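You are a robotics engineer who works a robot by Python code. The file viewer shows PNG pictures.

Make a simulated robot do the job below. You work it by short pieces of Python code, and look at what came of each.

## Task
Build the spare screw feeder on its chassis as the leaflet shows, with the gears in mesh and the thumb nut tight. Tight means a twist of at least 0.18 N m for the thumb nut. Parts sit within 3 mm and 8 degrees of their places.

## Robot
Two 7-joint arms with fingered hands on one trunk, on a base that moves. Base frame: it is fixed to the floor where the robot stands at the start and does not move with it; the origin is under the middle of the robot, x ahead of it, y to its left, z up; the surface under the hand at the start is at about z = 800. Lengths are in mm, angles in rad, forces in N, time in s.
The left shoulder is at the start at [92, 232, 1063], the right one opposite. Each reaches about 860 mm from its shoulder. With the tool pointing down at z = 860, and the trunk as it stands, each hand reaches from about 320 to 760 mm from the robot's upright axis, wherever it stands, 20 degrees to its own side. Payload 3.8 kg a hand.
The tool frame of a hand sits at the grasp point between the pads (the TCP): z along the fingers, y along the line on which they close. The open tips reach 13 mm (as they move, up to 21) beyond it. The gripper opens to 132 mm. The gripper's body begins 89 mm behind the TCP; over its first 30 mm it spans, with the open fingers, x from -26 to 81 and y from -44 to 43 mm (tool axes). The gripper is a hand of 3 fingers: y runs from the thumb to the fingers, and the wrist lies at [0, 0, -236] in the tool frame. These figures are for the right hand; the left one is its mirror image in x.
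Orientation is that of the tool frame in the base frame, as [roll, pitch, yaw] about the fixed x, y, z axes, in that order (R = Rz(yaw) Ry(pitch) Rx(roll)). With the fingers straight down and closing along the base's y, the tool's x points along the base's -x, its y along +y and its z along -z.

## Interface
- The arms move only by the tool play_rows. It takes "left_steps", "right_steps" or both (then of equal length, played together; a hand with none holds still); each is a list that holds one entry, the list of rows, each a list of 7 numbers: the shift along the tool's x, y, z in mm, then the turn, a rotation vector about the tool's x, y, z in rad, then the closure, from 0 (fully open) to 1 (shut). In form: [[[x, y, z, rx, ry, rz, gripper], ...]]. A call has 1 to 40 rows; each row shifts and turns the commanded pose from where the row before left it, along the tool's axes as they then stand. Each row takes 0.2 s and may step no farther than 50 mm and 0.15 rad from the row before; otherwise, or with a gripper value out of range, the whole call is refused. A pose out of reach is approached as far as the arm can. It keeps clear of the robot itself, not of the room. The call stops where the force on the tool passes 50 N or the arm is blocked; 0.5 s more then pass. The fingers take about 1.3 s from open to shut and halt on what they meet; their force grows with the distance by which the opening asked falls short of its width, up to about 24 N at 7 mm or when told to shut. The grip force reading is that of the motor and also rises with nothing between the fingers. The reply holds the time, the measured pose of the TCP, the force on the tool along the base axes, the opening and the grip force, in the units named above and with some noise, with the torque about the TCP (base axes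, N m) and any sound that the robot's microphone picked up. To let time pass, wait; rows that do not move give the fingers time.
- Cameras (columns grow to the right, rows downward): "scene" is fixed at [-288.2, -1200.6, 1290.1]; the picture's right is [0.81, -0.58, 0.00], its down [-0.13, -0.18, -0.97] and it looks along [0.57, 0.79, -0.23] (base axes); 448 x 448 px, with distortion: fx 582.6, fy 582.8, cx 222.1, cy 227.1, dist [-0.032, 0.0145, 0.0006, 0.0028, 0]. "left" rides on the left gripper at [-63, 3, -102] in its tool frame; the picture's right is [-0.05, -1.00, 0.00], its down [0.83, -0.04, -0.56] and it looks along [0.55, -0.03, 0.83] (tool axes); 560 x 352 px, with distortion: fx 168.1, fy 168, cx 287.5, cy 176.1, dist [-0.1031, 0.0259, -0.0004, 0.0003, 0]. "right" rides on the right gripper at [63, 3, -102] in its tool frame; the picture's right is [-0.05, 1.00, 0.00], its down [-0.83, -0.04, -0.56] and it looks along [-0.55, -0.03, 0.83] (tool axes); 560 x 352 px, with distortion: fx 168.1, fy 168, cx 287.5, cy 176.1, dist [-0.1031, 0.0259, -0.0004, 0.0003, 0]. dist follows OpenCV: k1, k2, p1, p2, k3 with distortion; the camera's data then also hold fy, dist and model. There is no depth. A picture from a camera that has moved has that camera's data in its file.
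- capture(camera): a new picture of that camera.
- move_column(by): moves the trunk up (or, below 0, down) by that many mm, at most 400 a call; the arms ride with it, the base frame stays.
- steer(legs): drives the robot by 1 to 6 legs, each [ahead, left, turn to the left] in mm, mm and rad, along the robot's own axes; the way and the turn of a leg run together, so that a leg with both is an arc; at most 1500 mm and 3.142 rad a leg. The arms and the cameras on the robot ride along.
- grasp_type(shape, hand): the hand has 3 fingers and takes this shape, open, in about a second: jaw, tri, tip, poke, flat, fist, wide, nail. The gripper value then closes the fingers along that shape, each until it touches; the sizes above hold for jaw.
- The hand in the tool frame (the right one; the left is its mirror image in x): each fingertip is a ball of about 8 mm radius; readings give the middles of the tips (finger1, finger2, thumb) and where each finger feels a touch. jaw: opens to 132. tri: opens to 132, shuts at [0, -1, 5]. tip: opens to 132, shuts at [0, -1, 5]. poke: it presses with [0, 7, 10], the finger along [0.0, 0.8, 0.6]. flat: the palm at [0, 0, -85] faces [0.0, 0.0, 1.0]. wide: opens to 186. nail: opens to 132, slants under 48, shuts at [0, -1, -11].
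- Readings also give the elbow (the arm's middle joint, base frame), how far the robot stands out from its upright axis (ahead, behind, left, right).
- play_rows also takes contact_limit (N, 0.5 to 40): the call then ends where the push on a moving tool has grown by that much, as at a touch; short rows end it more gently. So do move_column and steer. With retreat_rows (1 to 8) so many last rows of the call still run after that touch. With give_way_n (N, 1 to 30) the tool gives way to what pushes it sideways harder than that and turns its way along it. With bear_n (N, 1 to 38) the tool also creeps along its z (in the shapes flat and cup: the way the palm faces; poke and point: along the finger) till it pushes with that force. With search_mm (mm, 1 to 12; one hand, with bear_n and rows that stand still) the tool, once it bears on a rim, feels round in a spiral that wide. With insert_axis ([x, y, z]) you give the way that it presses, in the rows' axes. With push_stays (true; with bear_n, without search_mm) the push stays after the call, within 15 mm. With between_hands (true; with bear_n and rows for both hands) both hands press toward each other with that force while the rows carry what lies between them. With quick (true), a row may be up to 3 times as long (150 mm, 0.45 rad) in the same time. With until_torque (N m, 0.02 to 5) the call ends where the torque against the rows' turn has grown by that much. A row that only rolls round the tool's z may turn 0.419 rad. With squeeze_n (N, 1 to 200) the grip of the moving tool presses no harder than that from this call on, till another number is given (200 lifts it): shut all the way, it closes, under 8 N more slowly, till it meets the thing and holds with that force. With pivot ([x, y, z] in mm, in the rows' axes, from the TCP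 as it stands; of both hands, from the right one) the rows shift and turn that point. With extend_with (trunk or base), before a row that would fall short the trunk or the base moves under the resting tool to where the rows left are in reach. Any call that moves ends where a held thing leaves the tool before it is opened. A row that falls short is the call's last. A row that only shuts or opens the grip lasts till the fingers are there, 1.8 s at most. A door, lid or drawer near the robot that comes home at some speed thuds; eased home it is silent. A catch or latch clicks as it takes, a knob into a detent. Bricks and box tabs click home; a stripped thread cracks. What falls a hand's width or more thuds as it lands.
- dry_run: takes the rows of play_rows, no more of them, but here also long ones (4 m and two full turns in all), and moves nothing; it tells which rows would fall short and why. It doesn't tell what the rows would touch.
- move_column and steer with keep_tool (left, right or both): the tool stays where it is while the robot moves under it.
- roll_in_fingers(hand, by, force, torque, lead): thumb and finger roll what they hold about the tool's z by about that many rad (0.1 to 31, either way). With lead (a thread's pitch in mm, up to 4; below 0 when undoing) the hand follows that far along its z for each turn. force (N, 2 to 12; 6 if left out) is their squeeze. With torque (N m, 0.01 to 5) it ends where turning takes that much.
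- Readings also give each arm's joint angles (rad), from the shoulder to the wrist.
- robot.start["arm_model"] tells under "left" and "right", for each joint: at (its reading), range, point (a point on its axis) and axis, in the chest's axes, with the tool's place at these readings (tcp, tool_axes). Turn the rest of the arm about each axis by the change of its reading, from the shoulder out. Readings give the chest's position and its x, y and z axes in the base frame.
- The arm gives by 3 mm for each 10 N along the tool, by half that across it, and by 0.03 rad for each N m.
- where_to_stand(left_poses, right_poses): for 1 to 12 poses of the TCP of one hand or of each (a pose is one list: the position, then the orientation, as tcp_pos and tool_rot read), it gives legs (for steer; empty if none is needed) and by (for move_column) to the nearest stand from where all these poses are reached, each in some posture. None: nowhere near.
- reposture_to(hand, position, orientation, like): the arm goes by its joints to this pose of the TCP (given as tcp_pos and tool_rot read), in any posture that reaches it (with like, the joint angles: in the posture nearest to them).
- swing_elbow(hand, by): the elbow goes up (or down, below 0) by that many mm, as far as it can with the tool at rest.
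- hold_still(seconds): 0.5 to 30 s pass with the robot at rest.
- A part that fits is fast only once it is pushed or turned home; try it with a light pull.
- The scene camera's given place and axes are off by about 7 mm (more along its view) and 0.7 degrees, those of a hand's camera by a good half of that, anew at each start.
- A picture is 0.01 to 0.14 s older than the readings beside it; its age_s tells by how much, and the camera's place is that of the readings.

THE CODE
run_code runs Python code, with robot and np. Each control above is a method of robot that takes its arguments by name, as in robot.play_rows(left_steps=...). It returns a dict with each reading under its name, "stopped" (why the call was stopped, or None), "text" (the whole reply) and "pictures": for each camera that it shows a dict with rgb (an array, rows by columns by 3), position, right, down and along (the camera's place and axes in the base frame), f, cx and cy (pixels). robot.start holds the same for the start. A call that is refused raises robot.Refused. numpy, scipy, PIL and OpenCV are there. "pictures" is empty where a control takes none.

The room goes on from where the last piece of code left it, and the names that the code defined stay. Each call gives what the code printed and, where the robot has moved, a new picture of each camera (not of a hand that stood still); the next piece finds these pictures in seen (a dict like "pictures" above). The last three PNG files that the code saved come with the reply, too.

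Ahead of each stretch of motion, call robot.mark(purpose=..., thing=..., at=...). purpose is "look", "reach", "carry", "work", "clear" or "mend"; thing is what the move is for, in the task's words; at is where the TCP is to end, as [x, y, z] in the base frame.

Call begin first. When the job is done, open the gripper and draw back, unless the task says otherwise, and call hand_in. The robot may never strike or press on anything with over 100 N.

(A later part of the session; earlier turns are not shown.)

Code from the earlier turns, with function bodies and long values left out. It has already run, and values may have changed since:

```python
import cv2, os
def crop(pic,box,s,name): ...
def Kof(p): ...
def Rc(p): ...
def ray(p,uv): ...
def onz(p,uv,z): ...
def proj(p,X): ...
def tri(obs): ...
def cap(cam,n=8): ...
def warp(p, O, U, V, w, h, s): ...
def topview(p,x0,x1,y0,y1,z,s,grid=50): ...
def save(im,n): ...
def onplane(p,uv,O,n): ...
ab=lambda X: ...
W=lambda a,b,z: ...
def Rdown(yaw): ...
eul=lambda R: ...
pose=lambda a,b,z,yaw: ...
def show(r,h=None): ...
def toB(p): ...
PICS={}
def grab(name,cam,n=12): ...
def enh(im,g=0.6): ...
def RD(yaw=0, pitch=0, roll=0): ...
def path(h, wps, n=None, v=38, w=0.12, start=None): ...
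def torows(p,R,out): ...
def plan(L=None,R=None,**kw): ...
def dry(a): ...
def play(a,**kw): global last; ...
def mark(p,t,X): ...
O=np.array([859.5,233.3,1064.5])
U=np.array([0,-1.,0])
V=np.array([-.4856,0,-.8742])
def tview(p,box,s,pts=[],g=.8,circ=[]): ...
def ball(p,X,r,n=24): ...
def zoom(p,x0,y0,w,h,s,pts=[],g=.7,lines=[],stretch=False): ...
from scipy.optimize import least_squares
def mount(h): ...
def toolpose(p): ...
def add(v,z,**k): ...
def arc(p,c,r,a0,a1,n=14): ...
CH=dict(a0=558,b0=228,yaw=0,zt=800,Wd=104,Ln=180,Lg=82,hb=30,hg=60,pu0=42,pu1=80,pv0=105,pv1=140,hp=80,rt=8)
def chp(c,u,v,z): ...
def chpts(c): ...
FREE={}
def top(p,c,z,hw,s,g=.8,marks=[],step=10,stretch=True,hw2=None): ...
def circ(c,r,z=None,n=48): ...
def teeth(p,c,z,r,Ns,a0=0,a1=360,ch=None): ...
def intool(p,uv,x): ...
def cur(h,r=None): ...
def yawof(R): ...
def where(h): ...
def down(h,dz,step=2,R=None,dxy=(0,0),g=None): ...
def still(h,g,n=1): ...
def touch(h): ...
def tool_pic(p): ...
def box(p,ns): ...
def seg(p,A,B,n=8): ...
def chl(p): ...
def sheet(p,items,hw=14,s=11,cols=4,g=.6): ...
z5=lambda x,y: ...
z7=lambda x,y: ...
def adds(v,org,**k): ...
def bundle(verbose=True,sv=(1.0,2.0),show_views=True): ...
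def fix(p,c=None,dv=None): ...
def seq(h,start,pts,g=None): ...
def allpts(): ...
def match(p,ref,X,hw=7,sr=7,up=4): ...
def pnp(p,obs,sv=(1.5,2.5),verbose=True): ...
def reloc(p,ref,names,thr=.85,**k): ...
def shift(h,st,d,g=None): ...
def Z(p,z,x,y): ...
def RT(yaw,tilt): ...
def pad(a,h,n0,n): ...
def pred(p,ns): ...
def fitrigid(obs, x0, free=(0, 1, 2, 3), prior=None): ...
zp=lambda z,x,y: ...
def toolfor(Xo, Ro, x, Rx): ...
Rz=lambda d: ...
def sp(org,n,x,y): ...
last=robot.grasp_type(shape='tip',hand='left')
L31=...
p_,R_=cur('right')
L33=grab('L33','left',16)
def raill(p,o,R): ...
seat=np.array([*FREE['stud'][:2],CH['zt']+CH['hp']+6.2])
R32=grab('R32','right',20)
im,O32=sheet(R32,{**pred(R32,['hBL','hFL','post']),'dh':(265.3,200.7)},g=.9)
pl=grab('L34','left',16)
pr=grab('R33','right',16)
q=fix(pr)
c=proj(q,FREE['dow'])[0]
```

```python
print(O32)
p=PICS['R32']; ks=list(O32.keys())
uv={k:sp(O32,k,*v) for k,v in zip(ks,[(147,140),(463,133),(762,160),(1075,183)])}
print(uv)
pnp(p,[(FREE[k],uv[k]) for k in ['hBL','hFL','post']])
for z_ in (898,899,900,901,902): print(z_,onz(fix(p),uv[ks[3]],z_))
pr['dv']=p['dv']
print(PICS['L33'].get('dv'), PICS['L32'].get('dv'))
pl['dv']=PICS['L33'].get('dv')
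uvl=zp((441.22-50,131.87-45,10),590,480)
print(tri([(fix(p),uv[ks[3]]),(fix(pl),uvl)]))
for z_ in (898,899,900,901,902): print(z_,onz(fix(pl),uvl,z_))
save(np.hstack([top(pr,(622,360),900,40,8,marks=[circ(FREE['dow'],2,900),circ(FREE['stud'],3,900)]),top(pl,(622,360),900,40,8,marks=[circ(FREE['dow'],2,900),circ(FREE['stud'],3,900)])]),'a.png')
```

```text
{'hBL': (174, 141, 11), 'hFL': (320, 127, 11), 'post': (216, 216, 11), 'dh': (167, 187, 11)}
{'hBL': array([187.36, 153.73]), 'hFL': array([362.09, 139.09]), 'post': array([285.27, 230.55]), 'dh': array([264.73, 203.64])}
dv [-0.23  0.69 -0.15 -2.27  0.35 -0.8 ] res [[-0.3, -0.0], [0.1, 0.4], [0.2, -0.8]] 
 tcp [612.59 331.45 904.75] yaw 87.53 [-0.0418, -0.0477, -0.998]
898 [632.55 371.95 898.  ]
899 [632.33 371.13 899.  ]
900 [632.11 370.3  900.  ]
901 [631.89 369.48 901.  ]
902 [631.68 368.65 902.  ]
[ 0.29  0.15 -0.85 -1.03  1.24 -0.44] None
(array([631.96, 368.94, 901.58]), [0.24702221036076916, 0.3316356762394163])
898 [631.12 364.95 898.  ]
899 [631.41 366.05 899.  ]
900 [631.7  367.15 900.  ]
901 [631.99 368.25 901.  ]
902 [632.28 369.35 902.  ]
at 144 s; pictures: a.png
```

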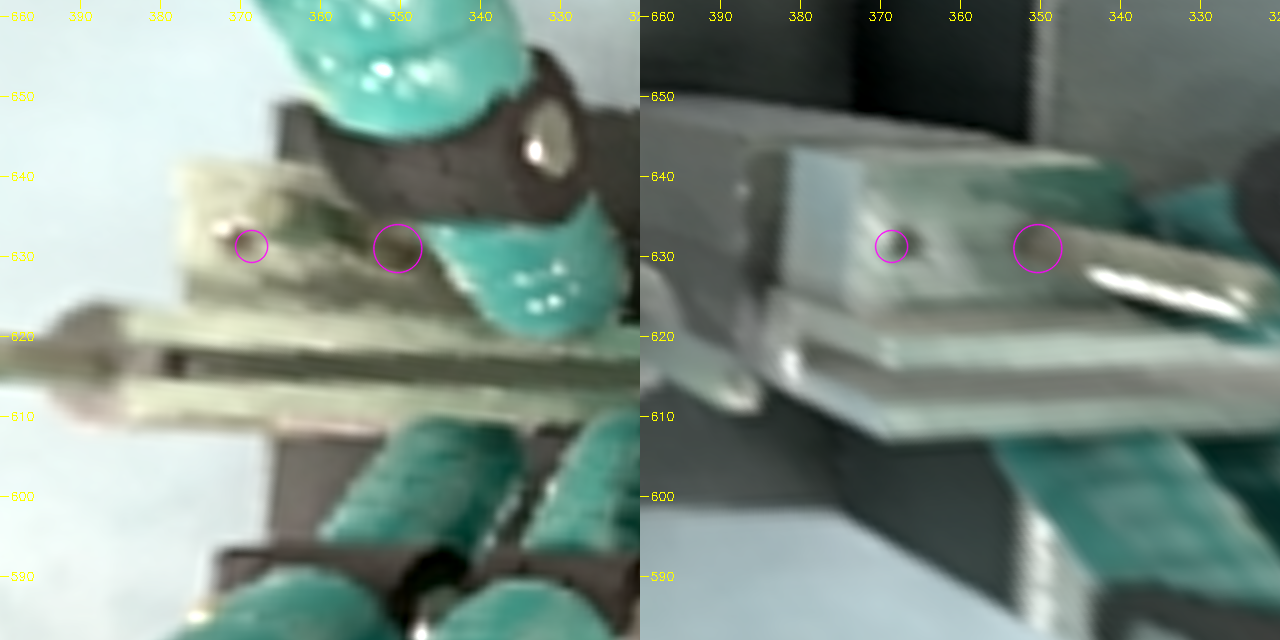

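```python
st=cur('right'); print(st[0])
mark('carry','rail',(612.5,330.3,898.5))
p0,R0=st
pts=[(p0+np.array([-0.25,-0.6,-0.3]),R0)]+[(p0+np.array([-0.3,-0.7,-0.3-1.5*i]),R0) for i in range(1,7)]
r=play(seq('right',st,pts),contact_limit=6); touch('right')
```

```text
[612.82 330.76 904.89]
stopped: stopped in row 6 (right hand): the force on the tool changed by as much as was asked; the commanded pose now lies on the row's line, as far along as the tool got
right ab [613.24 330.89 902.7 ] F [-0.25 -1.32 -0.1 ] T [-0.027, 0.023, -0.01] w 10.2 gf 14.0 q [2.14, 0.74, -1.22, 1.84, 1.79, -1.7, -1.5]
['clock: 145.6', "right joints allow a turn about the tool's z of: [4.887, -1.396]", "stopped in row 6 (right hand): the force on the tool changed by as much as was asked; the commanded pose now lies on the row's line, as far along as the tool got"]
['right_touch: [[10.7, 3.3, 5.2], [-11.7, 4.0, 3.7], [0.2, -8.9, 2.7]]']
at 146 s; pictures: scene
```

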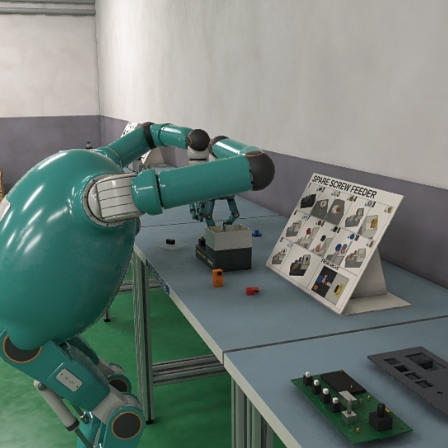

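```python
pl=grab('L35','left',16); pr=grab('R34','right',16)
where('right')
pl['dv']=PICS['L33'].get('dv')
c=np.array([441.22,131.87])
save(np.hstack([zoom(PICS['L34'],c[0]-40,c[1]-35,80,70,8,stretch=True),zoom(pl,c[0]-40,c[1]-35,80,70,8,stretch=True)]),'a.png')
c=np.array([276,178])
save(np.hstack([zoom(PICS['R33'],c[0]-50,c[1]-60,100,120,7,stretch=True),zoom(pr,c[0]-50,c[1]-60,100,120,7,stretch=True)]),'b.png')
save(np.vstack([zoom(PICS['L34'],420,90,140,100,6,stretch=True),zoom(pl,420,90,140,100,6,stretch=True)]),'c.png')
```

```text
right tcp [613.53 330.65 902.22] yaw 87.58 z axis [-0.0424, -0.0467, -0.998] tips [[12.3, 8.9, 4.9], [-11.5, 9.1, 5.3], [0.0, -14.4, 2.8]]
at 146 s; pictures: a.png, b.png, c.png
```

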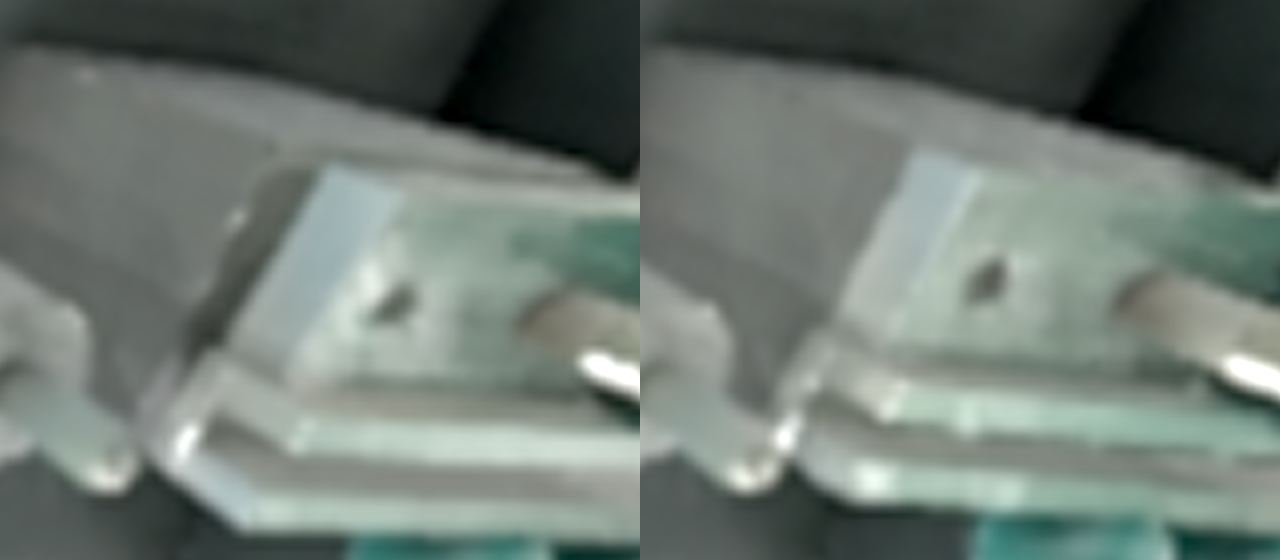

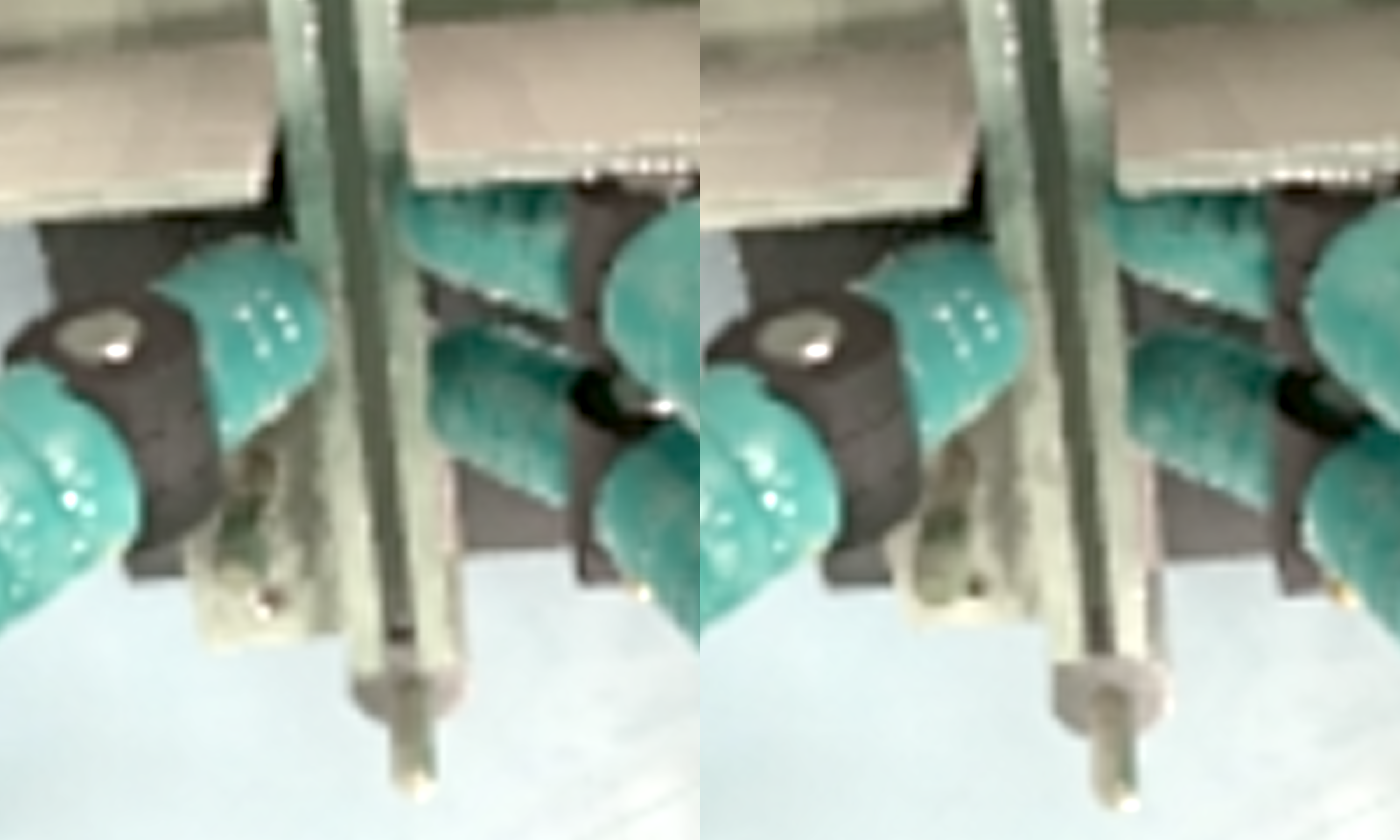

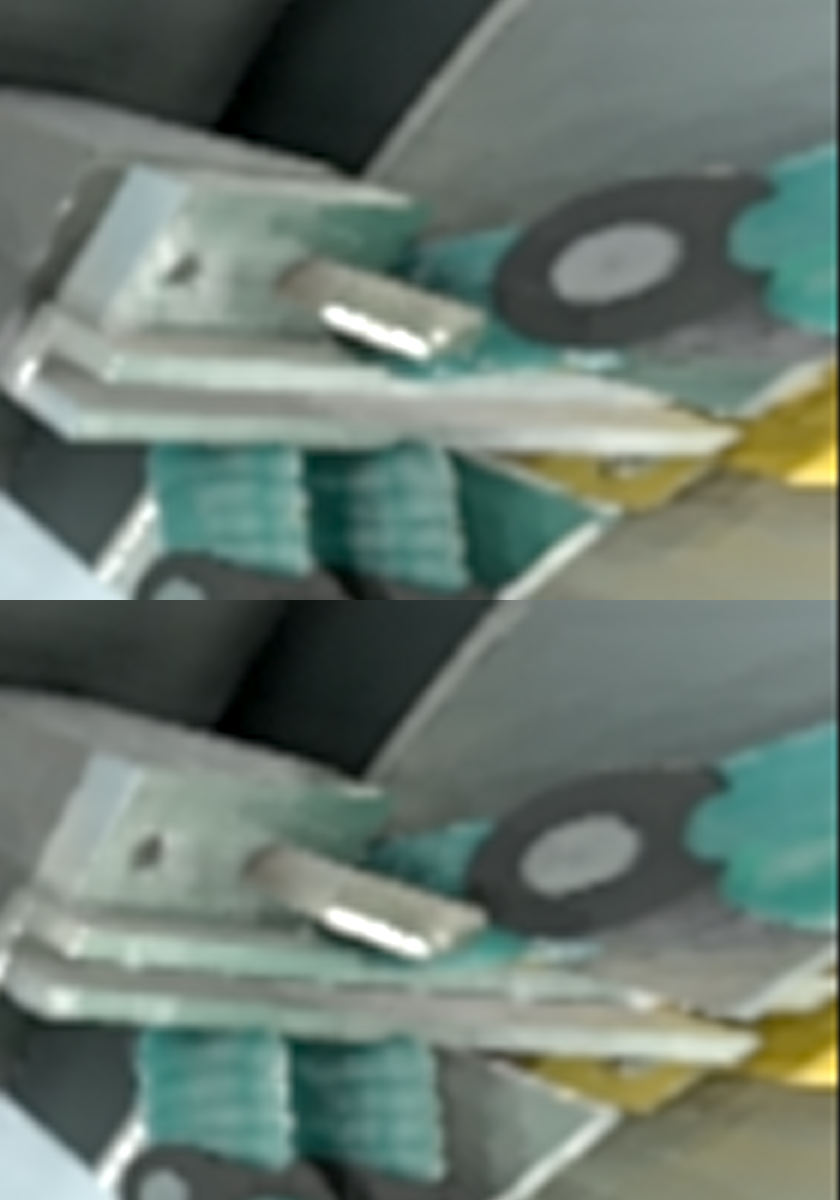

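```python
reloc(pr,PICS['R32'],['hBL','hFL','post','s1','s2'],thr=.8)
seat=np.array([FREE['stud'][0],FREE['stud'][1],893.8])
x0,y0=400,90
save(zoom(pl,x0,y0,160,100,8,stretch=True,lines=raill(pl,seat,Rz(-1.1)),pts=[proj(fix(pl),FREE[k])[0] for k in ['dow','stud','post']]),'a.png')
save(zoom(pr,220,55,110,190,6,stretch=True,lines=raill(pr,seat,Rz(-1.1)),pts=[proj(fix(pr),FREE[k])[0] for k in ['dow','stud','post']]),'b.png')
save(zoom(pl,x0,y0,160,100,8,stretch=True),'c.png')
```

```text
[('hBL', 0.94), ('hFL', 0.9), ('post', 0.97), ('s1', 0.98), ('s2', 0.91)]
dv [-0.49  1.17 -0.27 -0.51 -0.24 -0.79] res [[-0.4, 0.1], [0.2, 0.1], [0.2, -0.5], [-0.2, 0.6], [0.3, -0.3]] 
 tcp [613.04 331.82 901.95] yaw 87.54 [-0.0422, -0.0472, -0.998]
at 146 s; pictures: a.png, b.png, c.png
```

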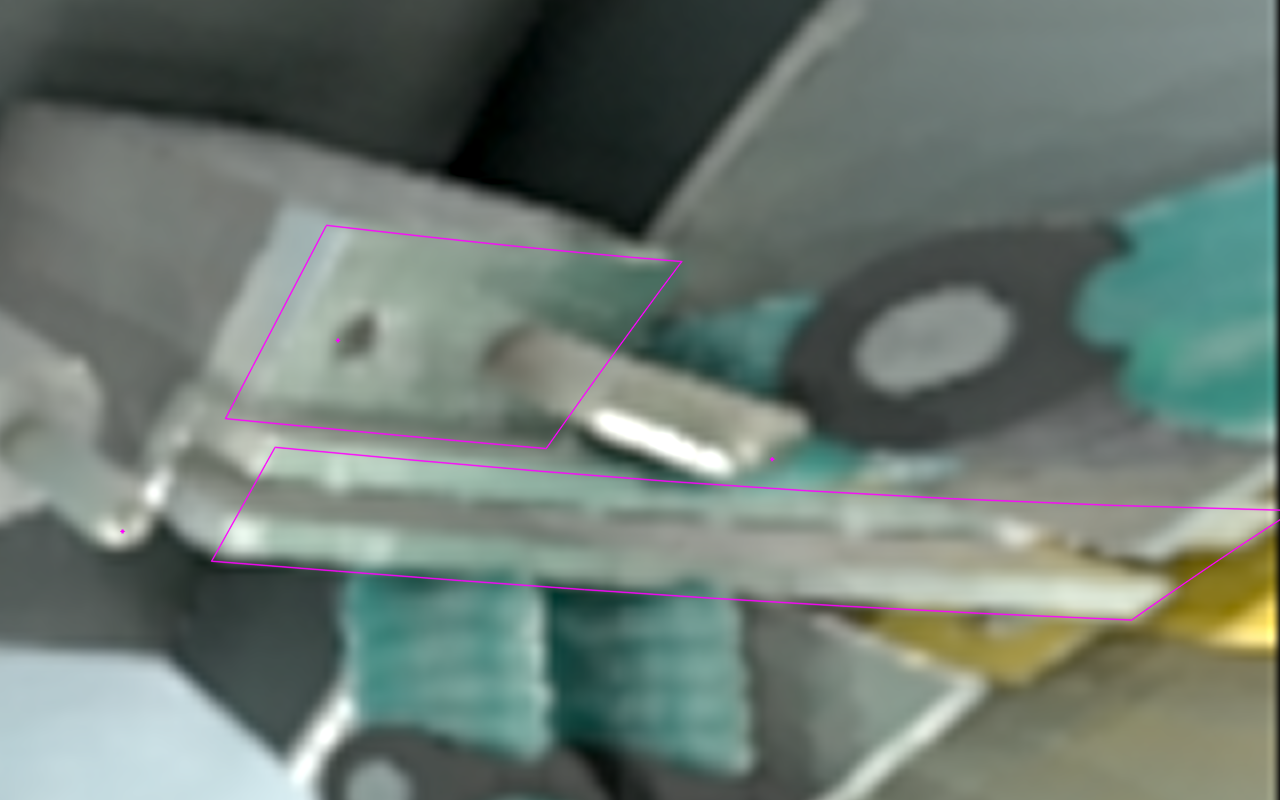

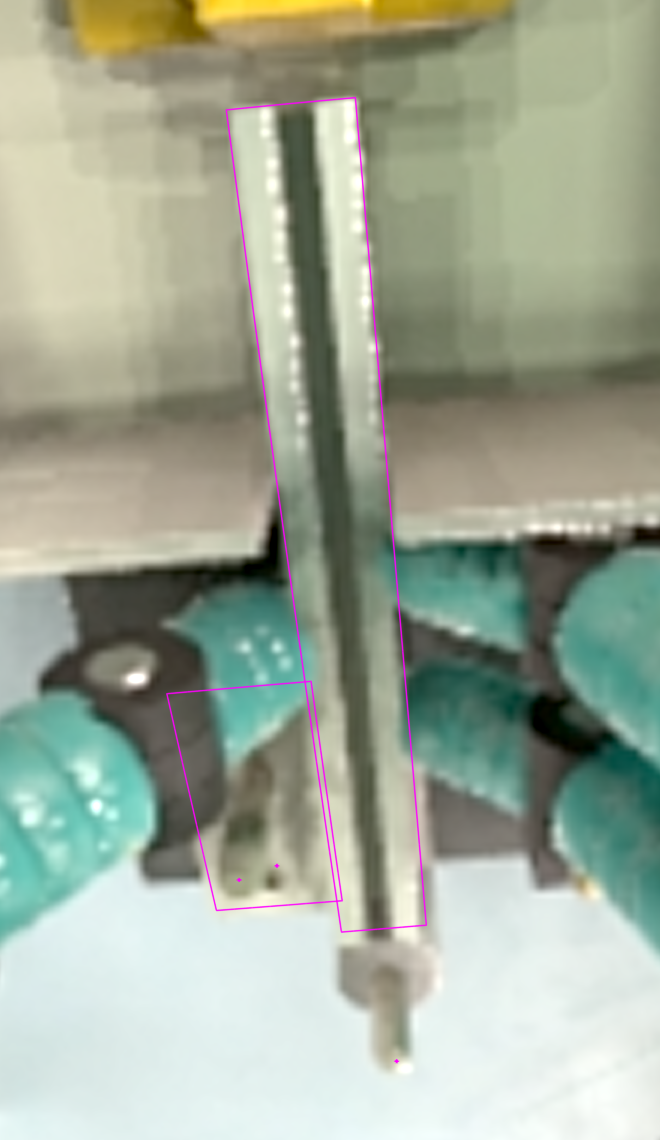

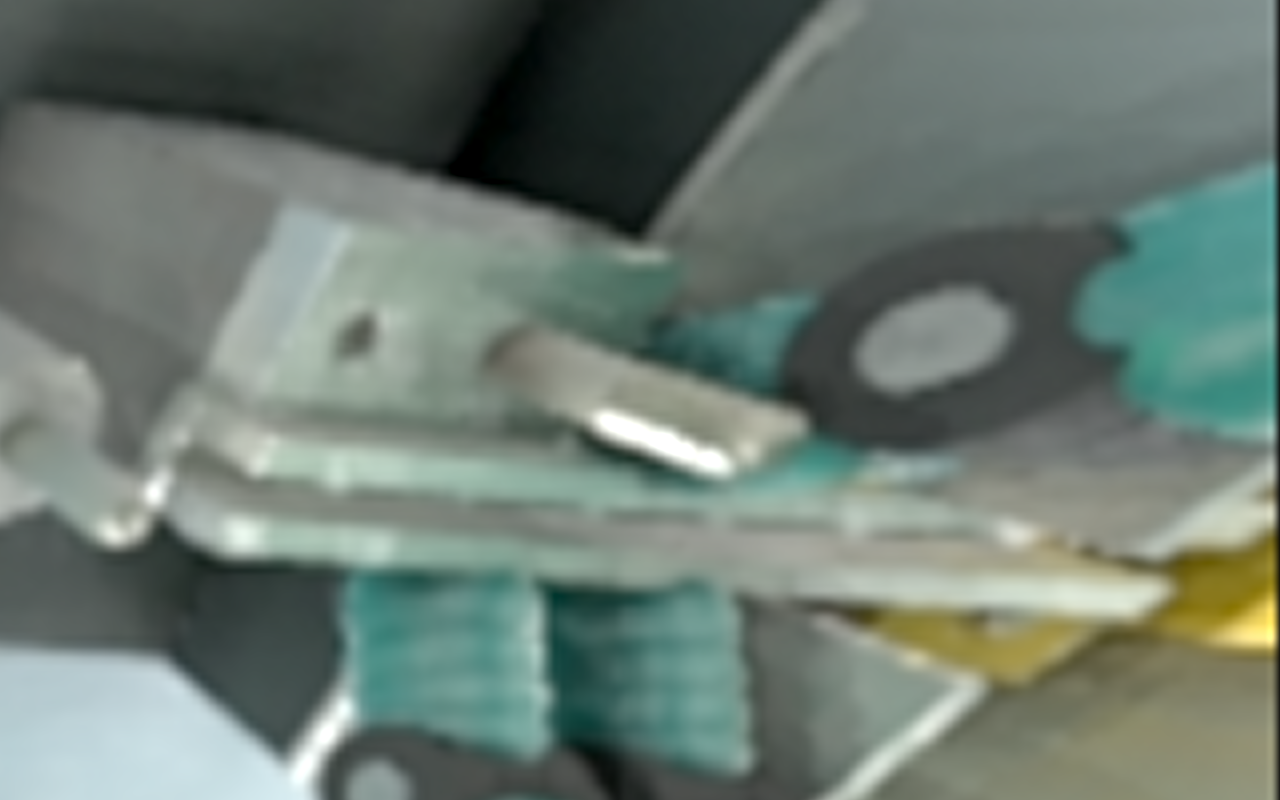

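```python
print(tri([Z(pl,(400,90,8),358,337),Z(pr,(220,55,6),272,882)]))
print('front rail end, lug side',tri([Z(pl,(400,90,8),218,548),Z(pr,(220,55,6),426,930)]))
print('front rail end, hopper side',tri([Z(pl,(400,90,8),1140,616),Z(pr,(220,55,6),355,99)]))
# pictures of the red block
for n,p in PICS.items():
    if p['cam']=='scene': continue
    q=fix(p); X=FREE['red']; d=X-q['position']
    if d@q['along']>0.35*np.linalg.norm(d):
        uv=proj(q,X)[0]
        if 10<uv[0]<550 and 10<uv[1]<342 and np.linalg.norm(d)<330: print(n,uv.round(),np.linalg.norm(d).round(),q['position'].round())
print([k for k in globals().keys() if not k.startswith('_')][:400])
```

```text
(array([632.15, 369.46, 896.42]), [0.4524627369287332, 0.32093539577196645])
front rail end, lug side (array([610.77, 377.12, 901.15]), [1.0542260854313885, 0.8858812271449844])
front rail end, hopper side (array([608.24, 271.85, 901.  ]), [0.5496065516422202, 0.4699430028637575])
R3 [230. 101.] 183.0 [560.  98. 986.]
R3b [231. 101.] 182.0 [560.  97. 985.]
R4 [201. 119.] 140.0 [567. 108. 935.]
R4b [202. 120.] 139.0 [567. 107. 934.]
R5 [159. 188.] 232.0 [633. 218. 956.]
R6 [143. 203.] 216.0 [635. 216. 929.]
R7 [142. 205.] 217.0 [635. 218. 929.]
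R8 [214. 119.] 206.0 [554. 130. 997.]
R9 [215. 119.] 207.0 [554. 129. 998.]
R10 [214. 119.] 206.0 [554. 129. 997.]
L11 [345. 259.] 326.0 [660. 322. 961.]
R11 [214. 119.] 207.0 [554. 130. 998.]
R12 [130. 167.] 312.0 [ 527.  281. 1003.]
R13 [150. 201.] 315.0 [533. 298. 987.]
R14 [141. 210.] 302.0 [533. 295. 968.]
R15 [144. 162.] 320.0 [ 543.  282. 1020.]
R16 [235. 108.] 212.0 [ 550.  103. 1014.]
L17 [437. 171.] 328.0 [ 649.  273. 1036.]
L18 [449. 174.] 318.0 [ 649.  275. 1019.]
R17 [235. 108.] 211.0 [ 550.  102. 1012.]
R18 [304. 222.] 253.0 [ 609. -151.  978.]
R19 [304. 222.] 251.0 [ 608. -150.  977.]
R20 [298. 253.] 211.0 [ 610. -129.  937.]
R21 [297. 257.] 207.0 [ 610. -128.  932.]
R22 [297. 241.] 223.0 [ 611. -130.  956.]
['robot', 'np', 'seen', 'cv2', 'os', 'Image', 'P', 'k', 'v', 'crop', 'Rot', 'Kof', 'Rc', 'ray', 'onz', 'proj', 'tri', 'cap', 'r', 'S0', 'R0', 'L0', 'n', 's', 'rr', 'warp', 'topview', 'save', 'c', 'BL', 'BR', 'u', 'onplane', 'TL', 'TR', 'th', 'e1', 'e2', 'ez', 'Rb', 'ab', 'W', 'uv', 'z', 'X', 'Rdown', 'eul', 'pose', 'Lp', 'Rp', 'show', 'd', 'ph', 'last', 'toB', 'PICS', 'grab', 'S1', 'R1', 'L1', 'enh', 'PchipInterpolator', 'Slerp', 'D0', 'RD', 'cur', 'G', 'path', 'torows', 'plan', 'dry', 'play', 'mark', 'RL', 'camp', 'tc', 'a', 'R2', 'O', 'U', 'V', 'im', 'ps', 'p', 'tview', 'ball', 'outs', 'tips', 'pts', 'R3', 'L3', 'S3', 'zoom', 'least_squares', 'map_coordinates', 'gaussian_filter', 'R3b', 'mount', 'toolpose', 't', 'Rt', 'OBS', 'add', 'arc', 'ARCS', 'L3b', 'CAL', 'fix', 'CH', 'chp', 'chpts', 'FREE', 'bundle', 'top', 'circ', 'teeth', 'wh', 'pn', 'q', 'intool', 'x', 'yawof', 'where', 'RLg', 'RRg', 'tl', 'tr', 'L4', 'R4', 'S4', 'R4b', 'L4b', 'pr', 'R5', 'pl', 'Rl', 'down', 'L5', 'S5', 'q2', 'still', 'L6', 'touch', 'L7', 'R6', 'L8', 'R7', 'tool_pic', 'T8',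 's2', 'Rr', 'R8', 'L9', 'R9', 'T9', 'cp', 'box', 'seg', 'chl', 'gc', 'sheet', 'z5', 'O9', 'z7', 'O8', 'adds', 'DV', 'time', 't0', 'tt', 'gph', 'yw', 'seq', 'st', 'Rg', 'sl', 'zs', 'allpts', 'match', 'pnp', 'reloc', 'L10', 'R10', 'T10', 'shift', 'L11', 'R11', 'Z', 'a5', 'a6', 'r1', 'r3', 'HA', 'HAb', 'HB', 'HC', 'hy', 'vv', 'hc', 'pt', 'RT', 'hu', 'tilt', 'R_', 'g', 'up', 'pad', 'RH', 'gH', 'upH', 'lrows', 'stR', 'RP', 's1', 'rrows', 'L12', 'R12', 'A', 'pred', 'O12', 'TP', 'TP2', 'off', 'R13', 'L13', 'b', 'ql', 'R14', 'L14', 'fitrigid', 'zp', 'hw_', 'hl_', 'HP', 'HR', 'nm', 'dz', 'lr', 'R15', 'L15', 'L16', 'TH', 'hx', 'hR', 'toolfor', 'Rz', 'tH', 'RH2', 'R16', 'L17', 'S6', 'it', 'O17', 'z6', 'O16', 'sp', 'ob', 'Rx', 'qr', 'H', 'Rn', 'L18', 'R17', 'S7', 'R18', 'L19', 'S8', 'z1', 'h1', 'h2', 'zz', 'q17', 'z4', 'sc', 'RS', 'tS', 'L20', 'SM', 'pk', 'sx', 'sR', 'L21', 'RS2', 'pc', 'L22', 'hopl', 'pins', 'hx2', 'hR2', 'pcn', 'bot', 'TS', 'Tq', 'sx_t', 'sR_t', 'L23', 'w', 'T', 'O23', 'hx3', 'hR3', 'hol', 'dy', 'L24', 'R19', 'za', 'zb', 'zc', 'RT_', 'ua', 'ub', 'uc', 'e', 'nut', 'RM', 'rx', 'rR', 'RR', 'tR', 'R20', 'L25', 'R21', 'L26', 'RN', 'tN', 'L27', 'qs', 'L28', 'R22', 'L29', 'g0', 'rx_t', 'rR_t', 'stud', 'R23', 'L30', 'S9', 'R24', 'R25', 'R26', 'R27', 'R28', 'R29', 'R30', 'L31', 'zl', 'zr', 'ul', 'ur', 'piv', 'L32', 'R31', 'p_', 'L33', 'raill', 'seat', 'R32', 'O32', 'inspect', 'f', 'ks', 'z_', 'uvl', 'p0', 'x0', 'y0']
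at 146 s; pictures: none, as the robot has not moved
```

```python
ims=[]
for n in ['R3b','R4b','R6','R21','R20','R16']:
    p=PICS[n]; c=proj(fix(p),FREE['red']-[0,0,6])[0]
    t=zoom(p,c[0]-32,c[1]-28,64,56,7,stretch=True); cv2.putText(t,n,(4,14),0,.5,(255,255,0),1); ims.append(t)
save(np.vstack([np.hstack(ims[:3]),np.hstack(ims[3:])]),'a.png')
save(np.vstack([np.hstack([zoom(PICS[n],0,0,560,352,1.3) for n in ns]) for ns in (['R2','R3b'],['R4b','R5'],['R16','R18'])]),'b.png')
print(O,U,V)
```

```text
[ 859.5  233.3 1064.5] [ 0. -1.  0.] [-0.49  0.   -0.87]
at 146 s; pictures: a.png, b.png
```

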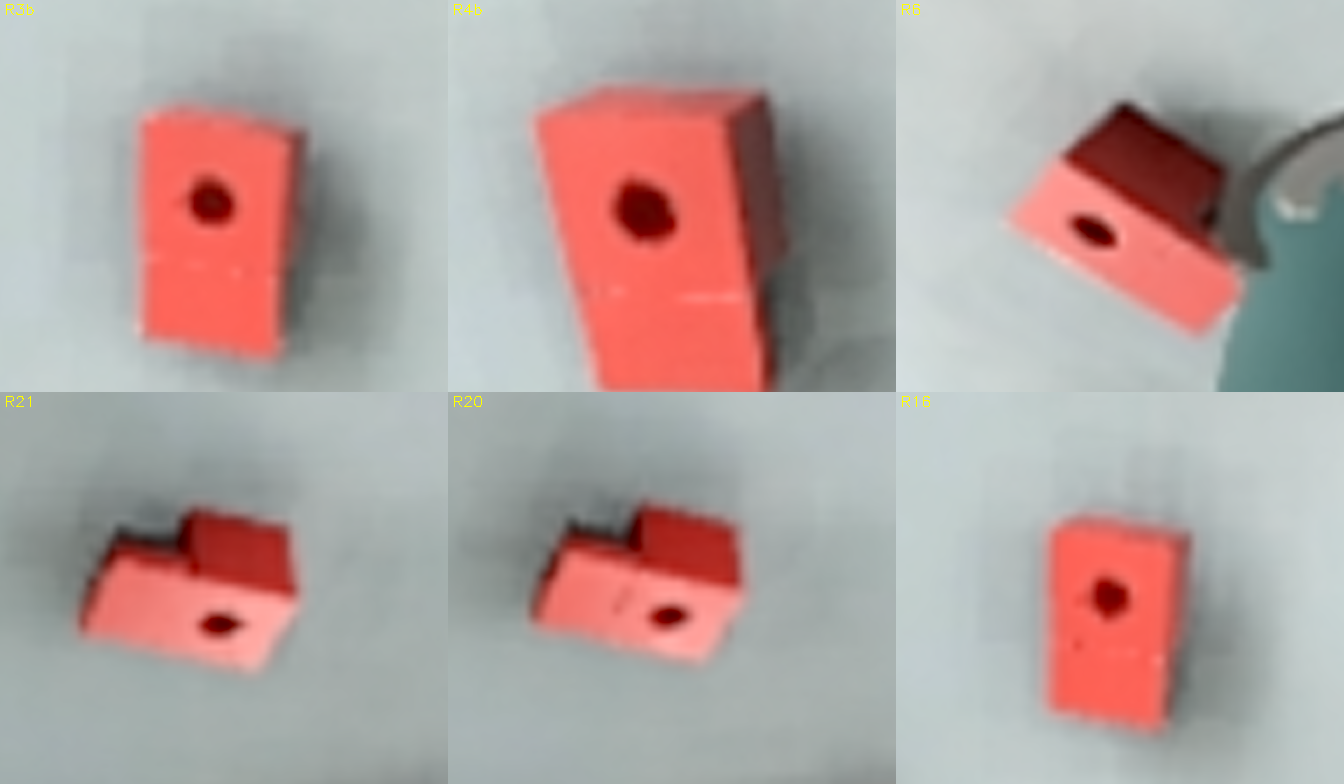

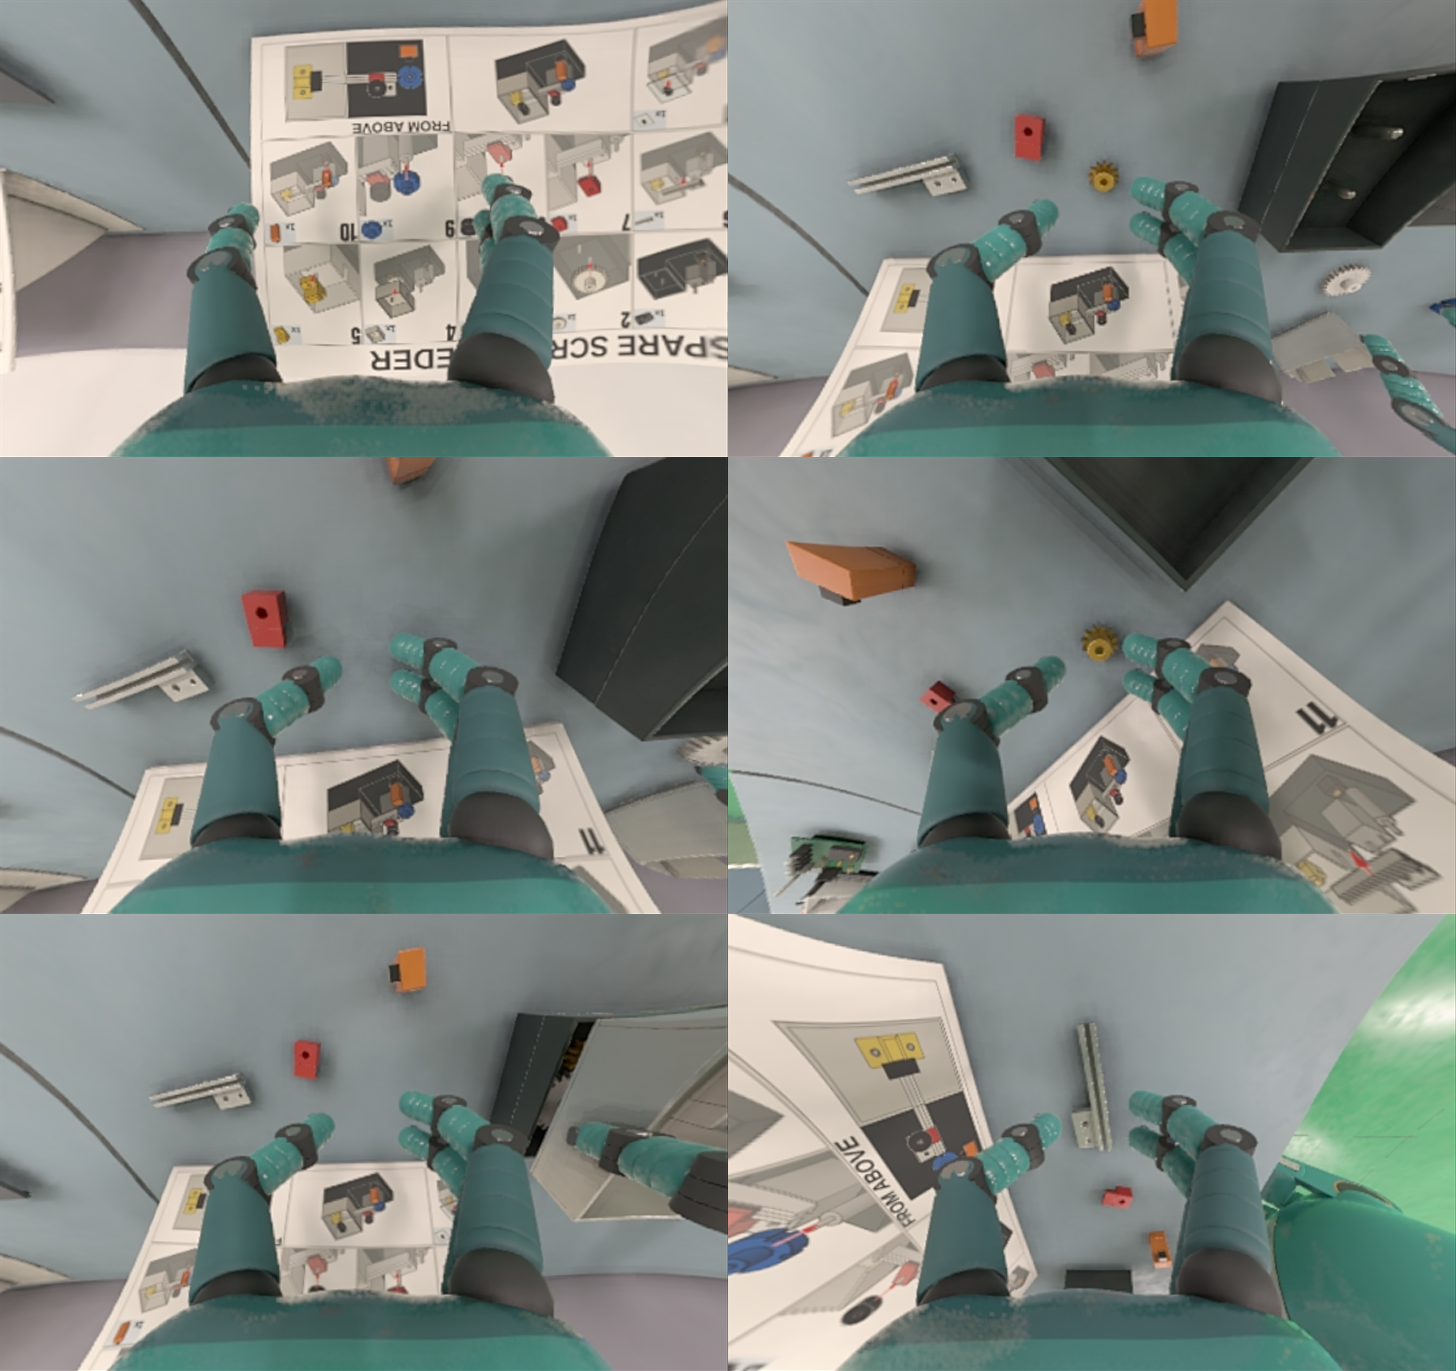

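```python
p=PICS['R2']
save(cv2.rotate(zoom(p,200,20,290,170,5,g=1.0),cv2.ROTATE_180),'a.png')
save(cv2.rotate(zoom(p,212,25,125,70,11,g=1.0),cv2.ROTATE_180),'b.png')
q=fix(PICS['R21']); q=dict(q); q['rgb']=PICS['R21']['rgbf'].astype(np.float32)
im=warp(q,O+np.array(U)*250+np.array(V)*180,U,V,165,125,8)
save(enh(im,1.0),'c.png')
```

```text
at 146 s; pictures: a.png, b.png, c.png
```

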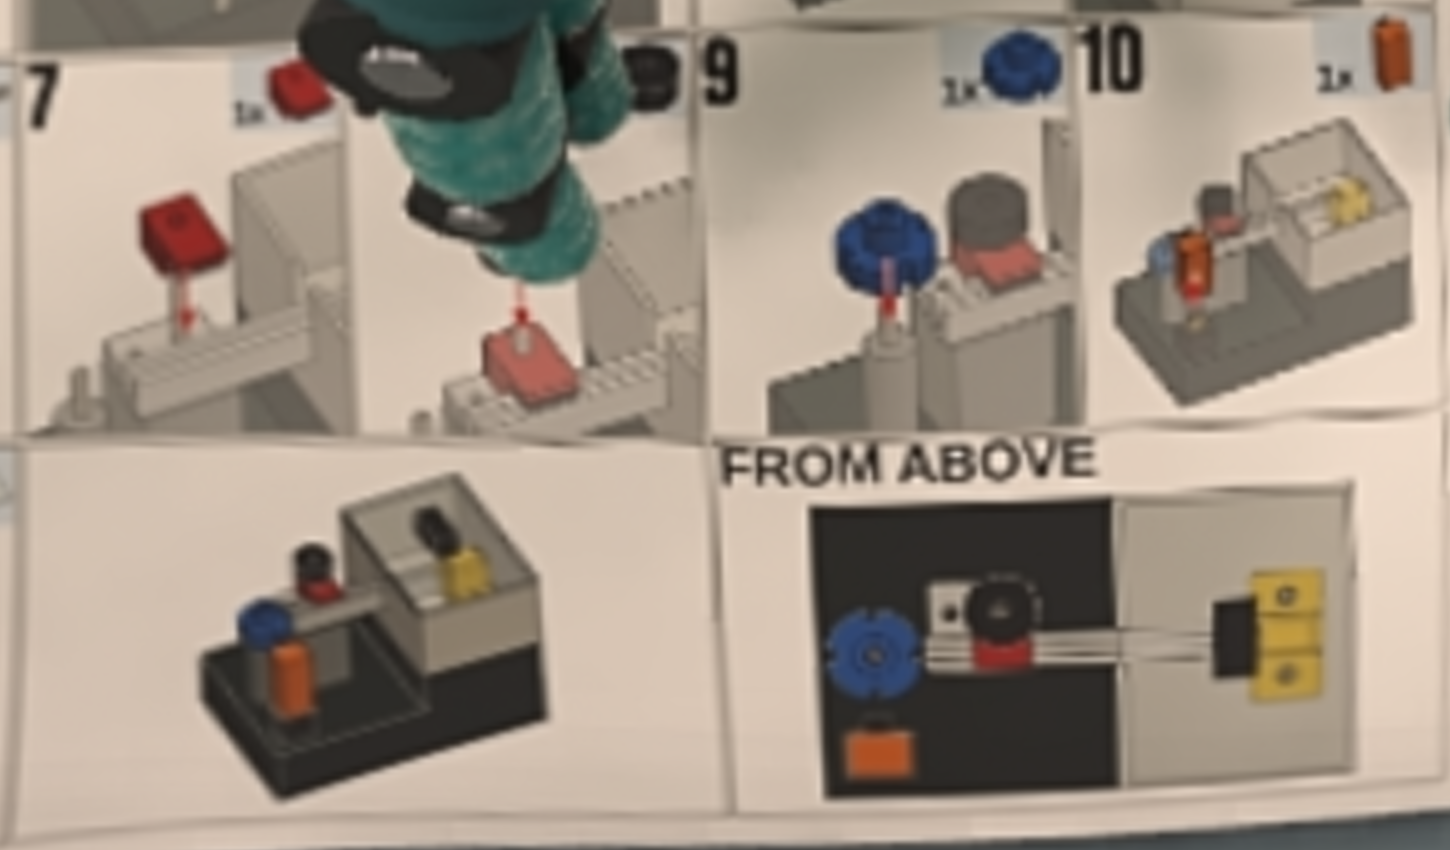

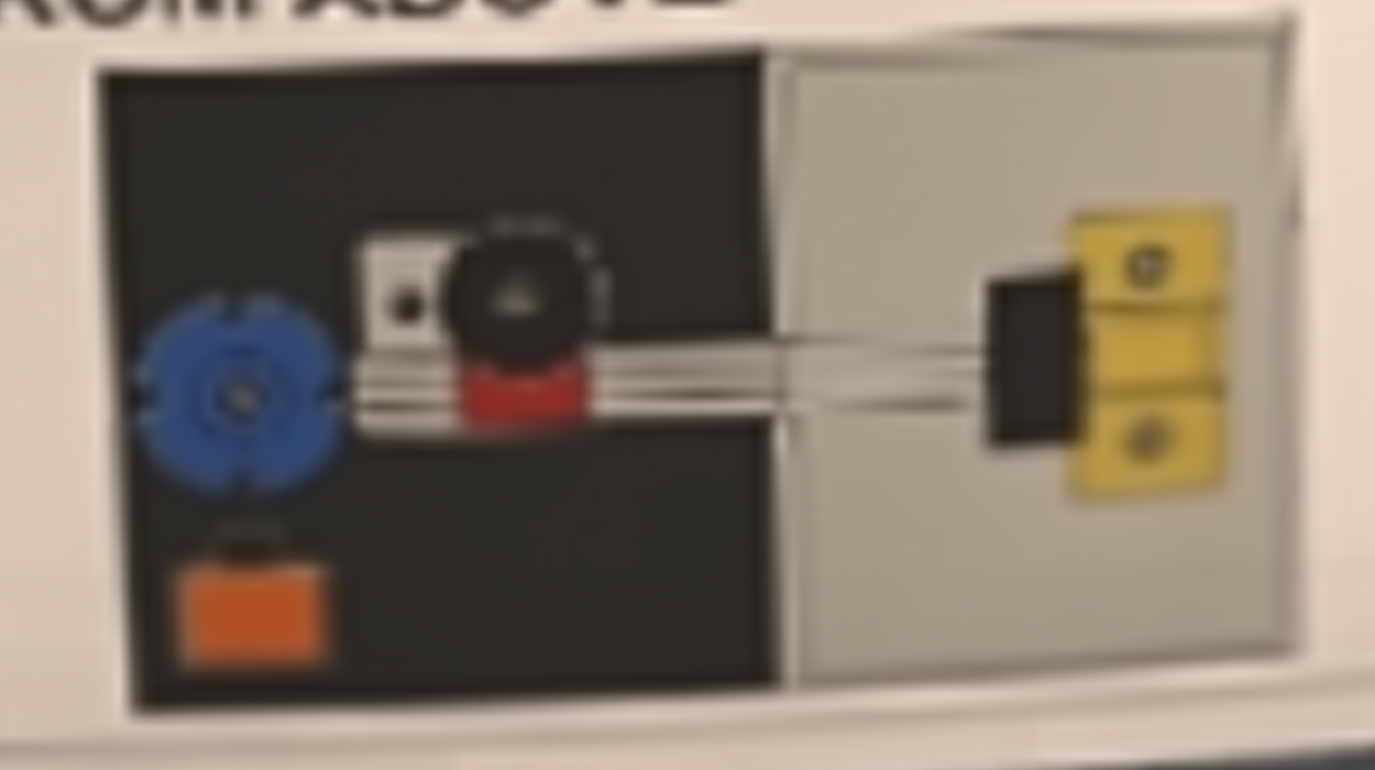

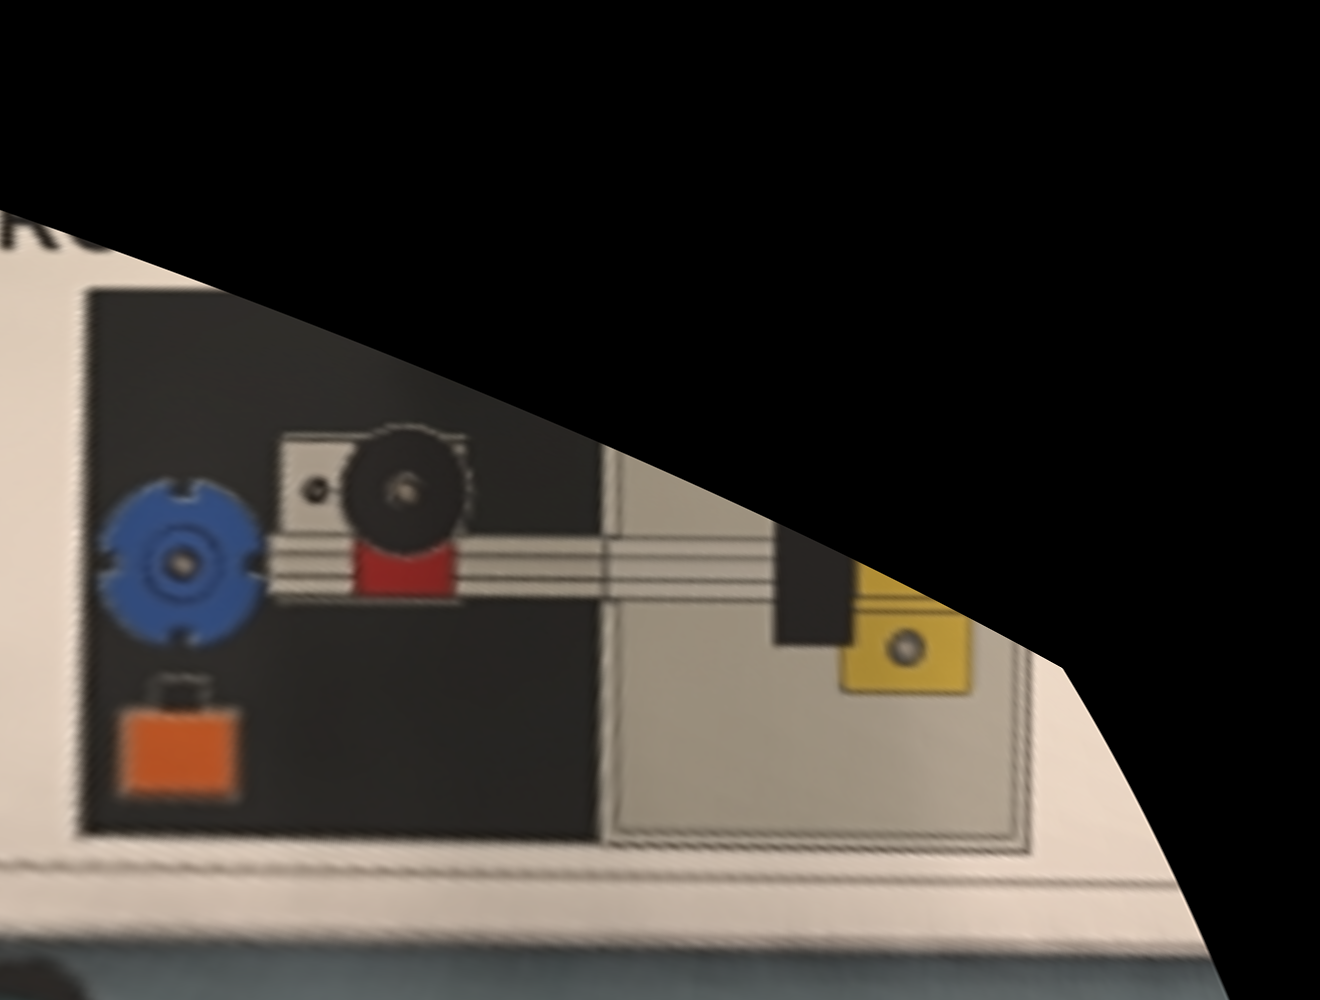

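```python
def zz_(n,i,x,y):
    p=PICS[n]; c=proj(fix(p),FREE['red']-[0,0,6])[0]
    return p,np.array([c[0]-32+(x-(i%3)*448)/7,c[1]-28+(y-(i//3)*392)/7])
def redm(d):
    xb,xn,hw,h,xs,tn=d
    return dict(hole=(0,0,0),bL=(-xb,hw,0),bR=(-xb,-hw,0),nL=(xn,hw,0),nR=(xn,-hw,0),bLd=(-xb,hw,-h),bRd=(-xb,-hw,-h),sLd=(xs,hw,-h),sRd=(xs,-hw,-h),nLd=(xn,hw,-tn),nRd=(xn,-hw,-tn))
ob=[('R3b',0,'hole',211,201),('R3b',0,'bR',142,119),('R3b',0,'nR',138,340),('R3b',0,'nL',278,359),
('R4b',1,'hole',644,211),('R4b',1,'bR',537,116),('R4b',1,'bL',724,119),('R4b',1,'bLd',769,92),('R4b',1,'sLd',789,256),
('R6',2,'hole',1093,231),('R6',2,'bR',1008,219),('R6',2,'bL',1062,160),('R6',2,'nR',1202,339),('R6',2,'bLd',1125,101),('R6',2,'sLd',1228,168),
('R21',3,'hole',220,624),('R21',3,'bR',298,593),('R21',3,'bL',259,672),('R21',3,'nL',84,633),('R21',3,'nR',116,553),('R21',3,'bRd',290,525),('R21',3,'sRd',190,509),('R21',3,'nRd',116,528),
('R20',4,'hole',670,616),('R20',4,'bR',746,590),('R20',4,'bL',708,663),('R20',4,'nL',535,622),('R20',4,'nR',568,547),('R20',4,'bRd',739,521),('R20',4,'sRd',641,502),('R20',4,'nRd',569,524),
('R16',5,'hole',1109,597),('R16',5,'bR',1051,528),('R16',5,'nR',1047,713),('R16',5,'nL',1163,728)]
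ob=[(n,k)+zz_(n,i,x,y) for n,i,k,x,y in ob]; nv=['R3b','R4b','R6','R21','R20','R16']
def f(y):
    M=redm(y[4:10]); r=[]
    for n,k,p,uv in ob:
        j=nv.index(n); r.append((proj(fix(p),y[:3]+Rz(y[3])@np.array(M[k]))[0]+y[10+2*j:12+2*j]-uv)/.35)
    return np.r_[np.concatenate(r),y[10:]/1.0]
s=least_squares(f,np.r_[585,40,813.9,-10,10,21,10,13,8,4.5,np.zeros(12)],loss='soft_l1',f_scale=2)
print(s.x.round(2), np.sqrt(np.mean(s.fun**2))); REDP=s.x[:4].copy(); REDD=s.x[4:10].copy()
```

```text
[585.31  39.81 813.51 -13.58   9.4   21.06   9.89  13.37   8.37   5.57   0.13  -0.46  -0.25  -0.33  -0.04   0.77  -0.25   0.72  -0.02  -0.12   0.     0.06] 0.8975543346265422
at 146 s; pictures: none, as the robot has not moved
```

```python
st=cur('right'); p0,R0=st
tRed=REDP[:3]+Rz(REDP[3])@np.array([5.6,0,0]); RRed=RD(REDP[3]+90)
mark('clear','rail',p0+[0,3,50])
r=play(still('right',0.80,1)); touch('right'); print(last['right_fingertips'])
st=cur('right'); p0,R0=st
a={'right':path('right',[(p0+[0,0.6,8],R0,.8),(p0+[0,2,26],R0,.8),(p0+[-1,-12,56],RD(86),.78),((600,215,962),RD(82),.70),((594,95,915),RD(78),.66),((tRed[0],tRed[1]+2,860),RRed,.66),((tRed[0],tRed[1],838),RRed,.66)],start=st,v=36)}
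dry(a)
pl=grab('L36','left',16); pl['dv']=PICS['L33'].get('dv')
save(zoom(pl,400,90,160,100,8,stretch=True,lines=raill(pl,seat,Rz(-1.1))),'a.png')
```

```text
stopped: None
right ab [612.99 331.03 902.5 ] F [-0.55  0.47  0.2 ] T [0.015, -0.017, -0.03] w 33.4 gf 0.1 q [2.14, 0.74, -1.22, 1.84, 1.79, -1.7, -1.5]
['clock: 146.8', "right joints allow a turn about the tool's z of: [4.887, -1.396]"]
['right_touch: [-, -, [-7.6, -28.2, 5.6]]']
[[11.3, 20.1, 5.3], [-11.7, 21.7, 5.3], [0.5, -28.8, 3.9]]
dry: 13 rows; every row is in reach
right fingertips at the last pose, as now bent (base frame): [[555.0, -123.0, 833.0], [567.0, -102.0, 833.0], [604.0, -137.0, 834.0]]
at 147 s; pictures: scene, right, a.png
```

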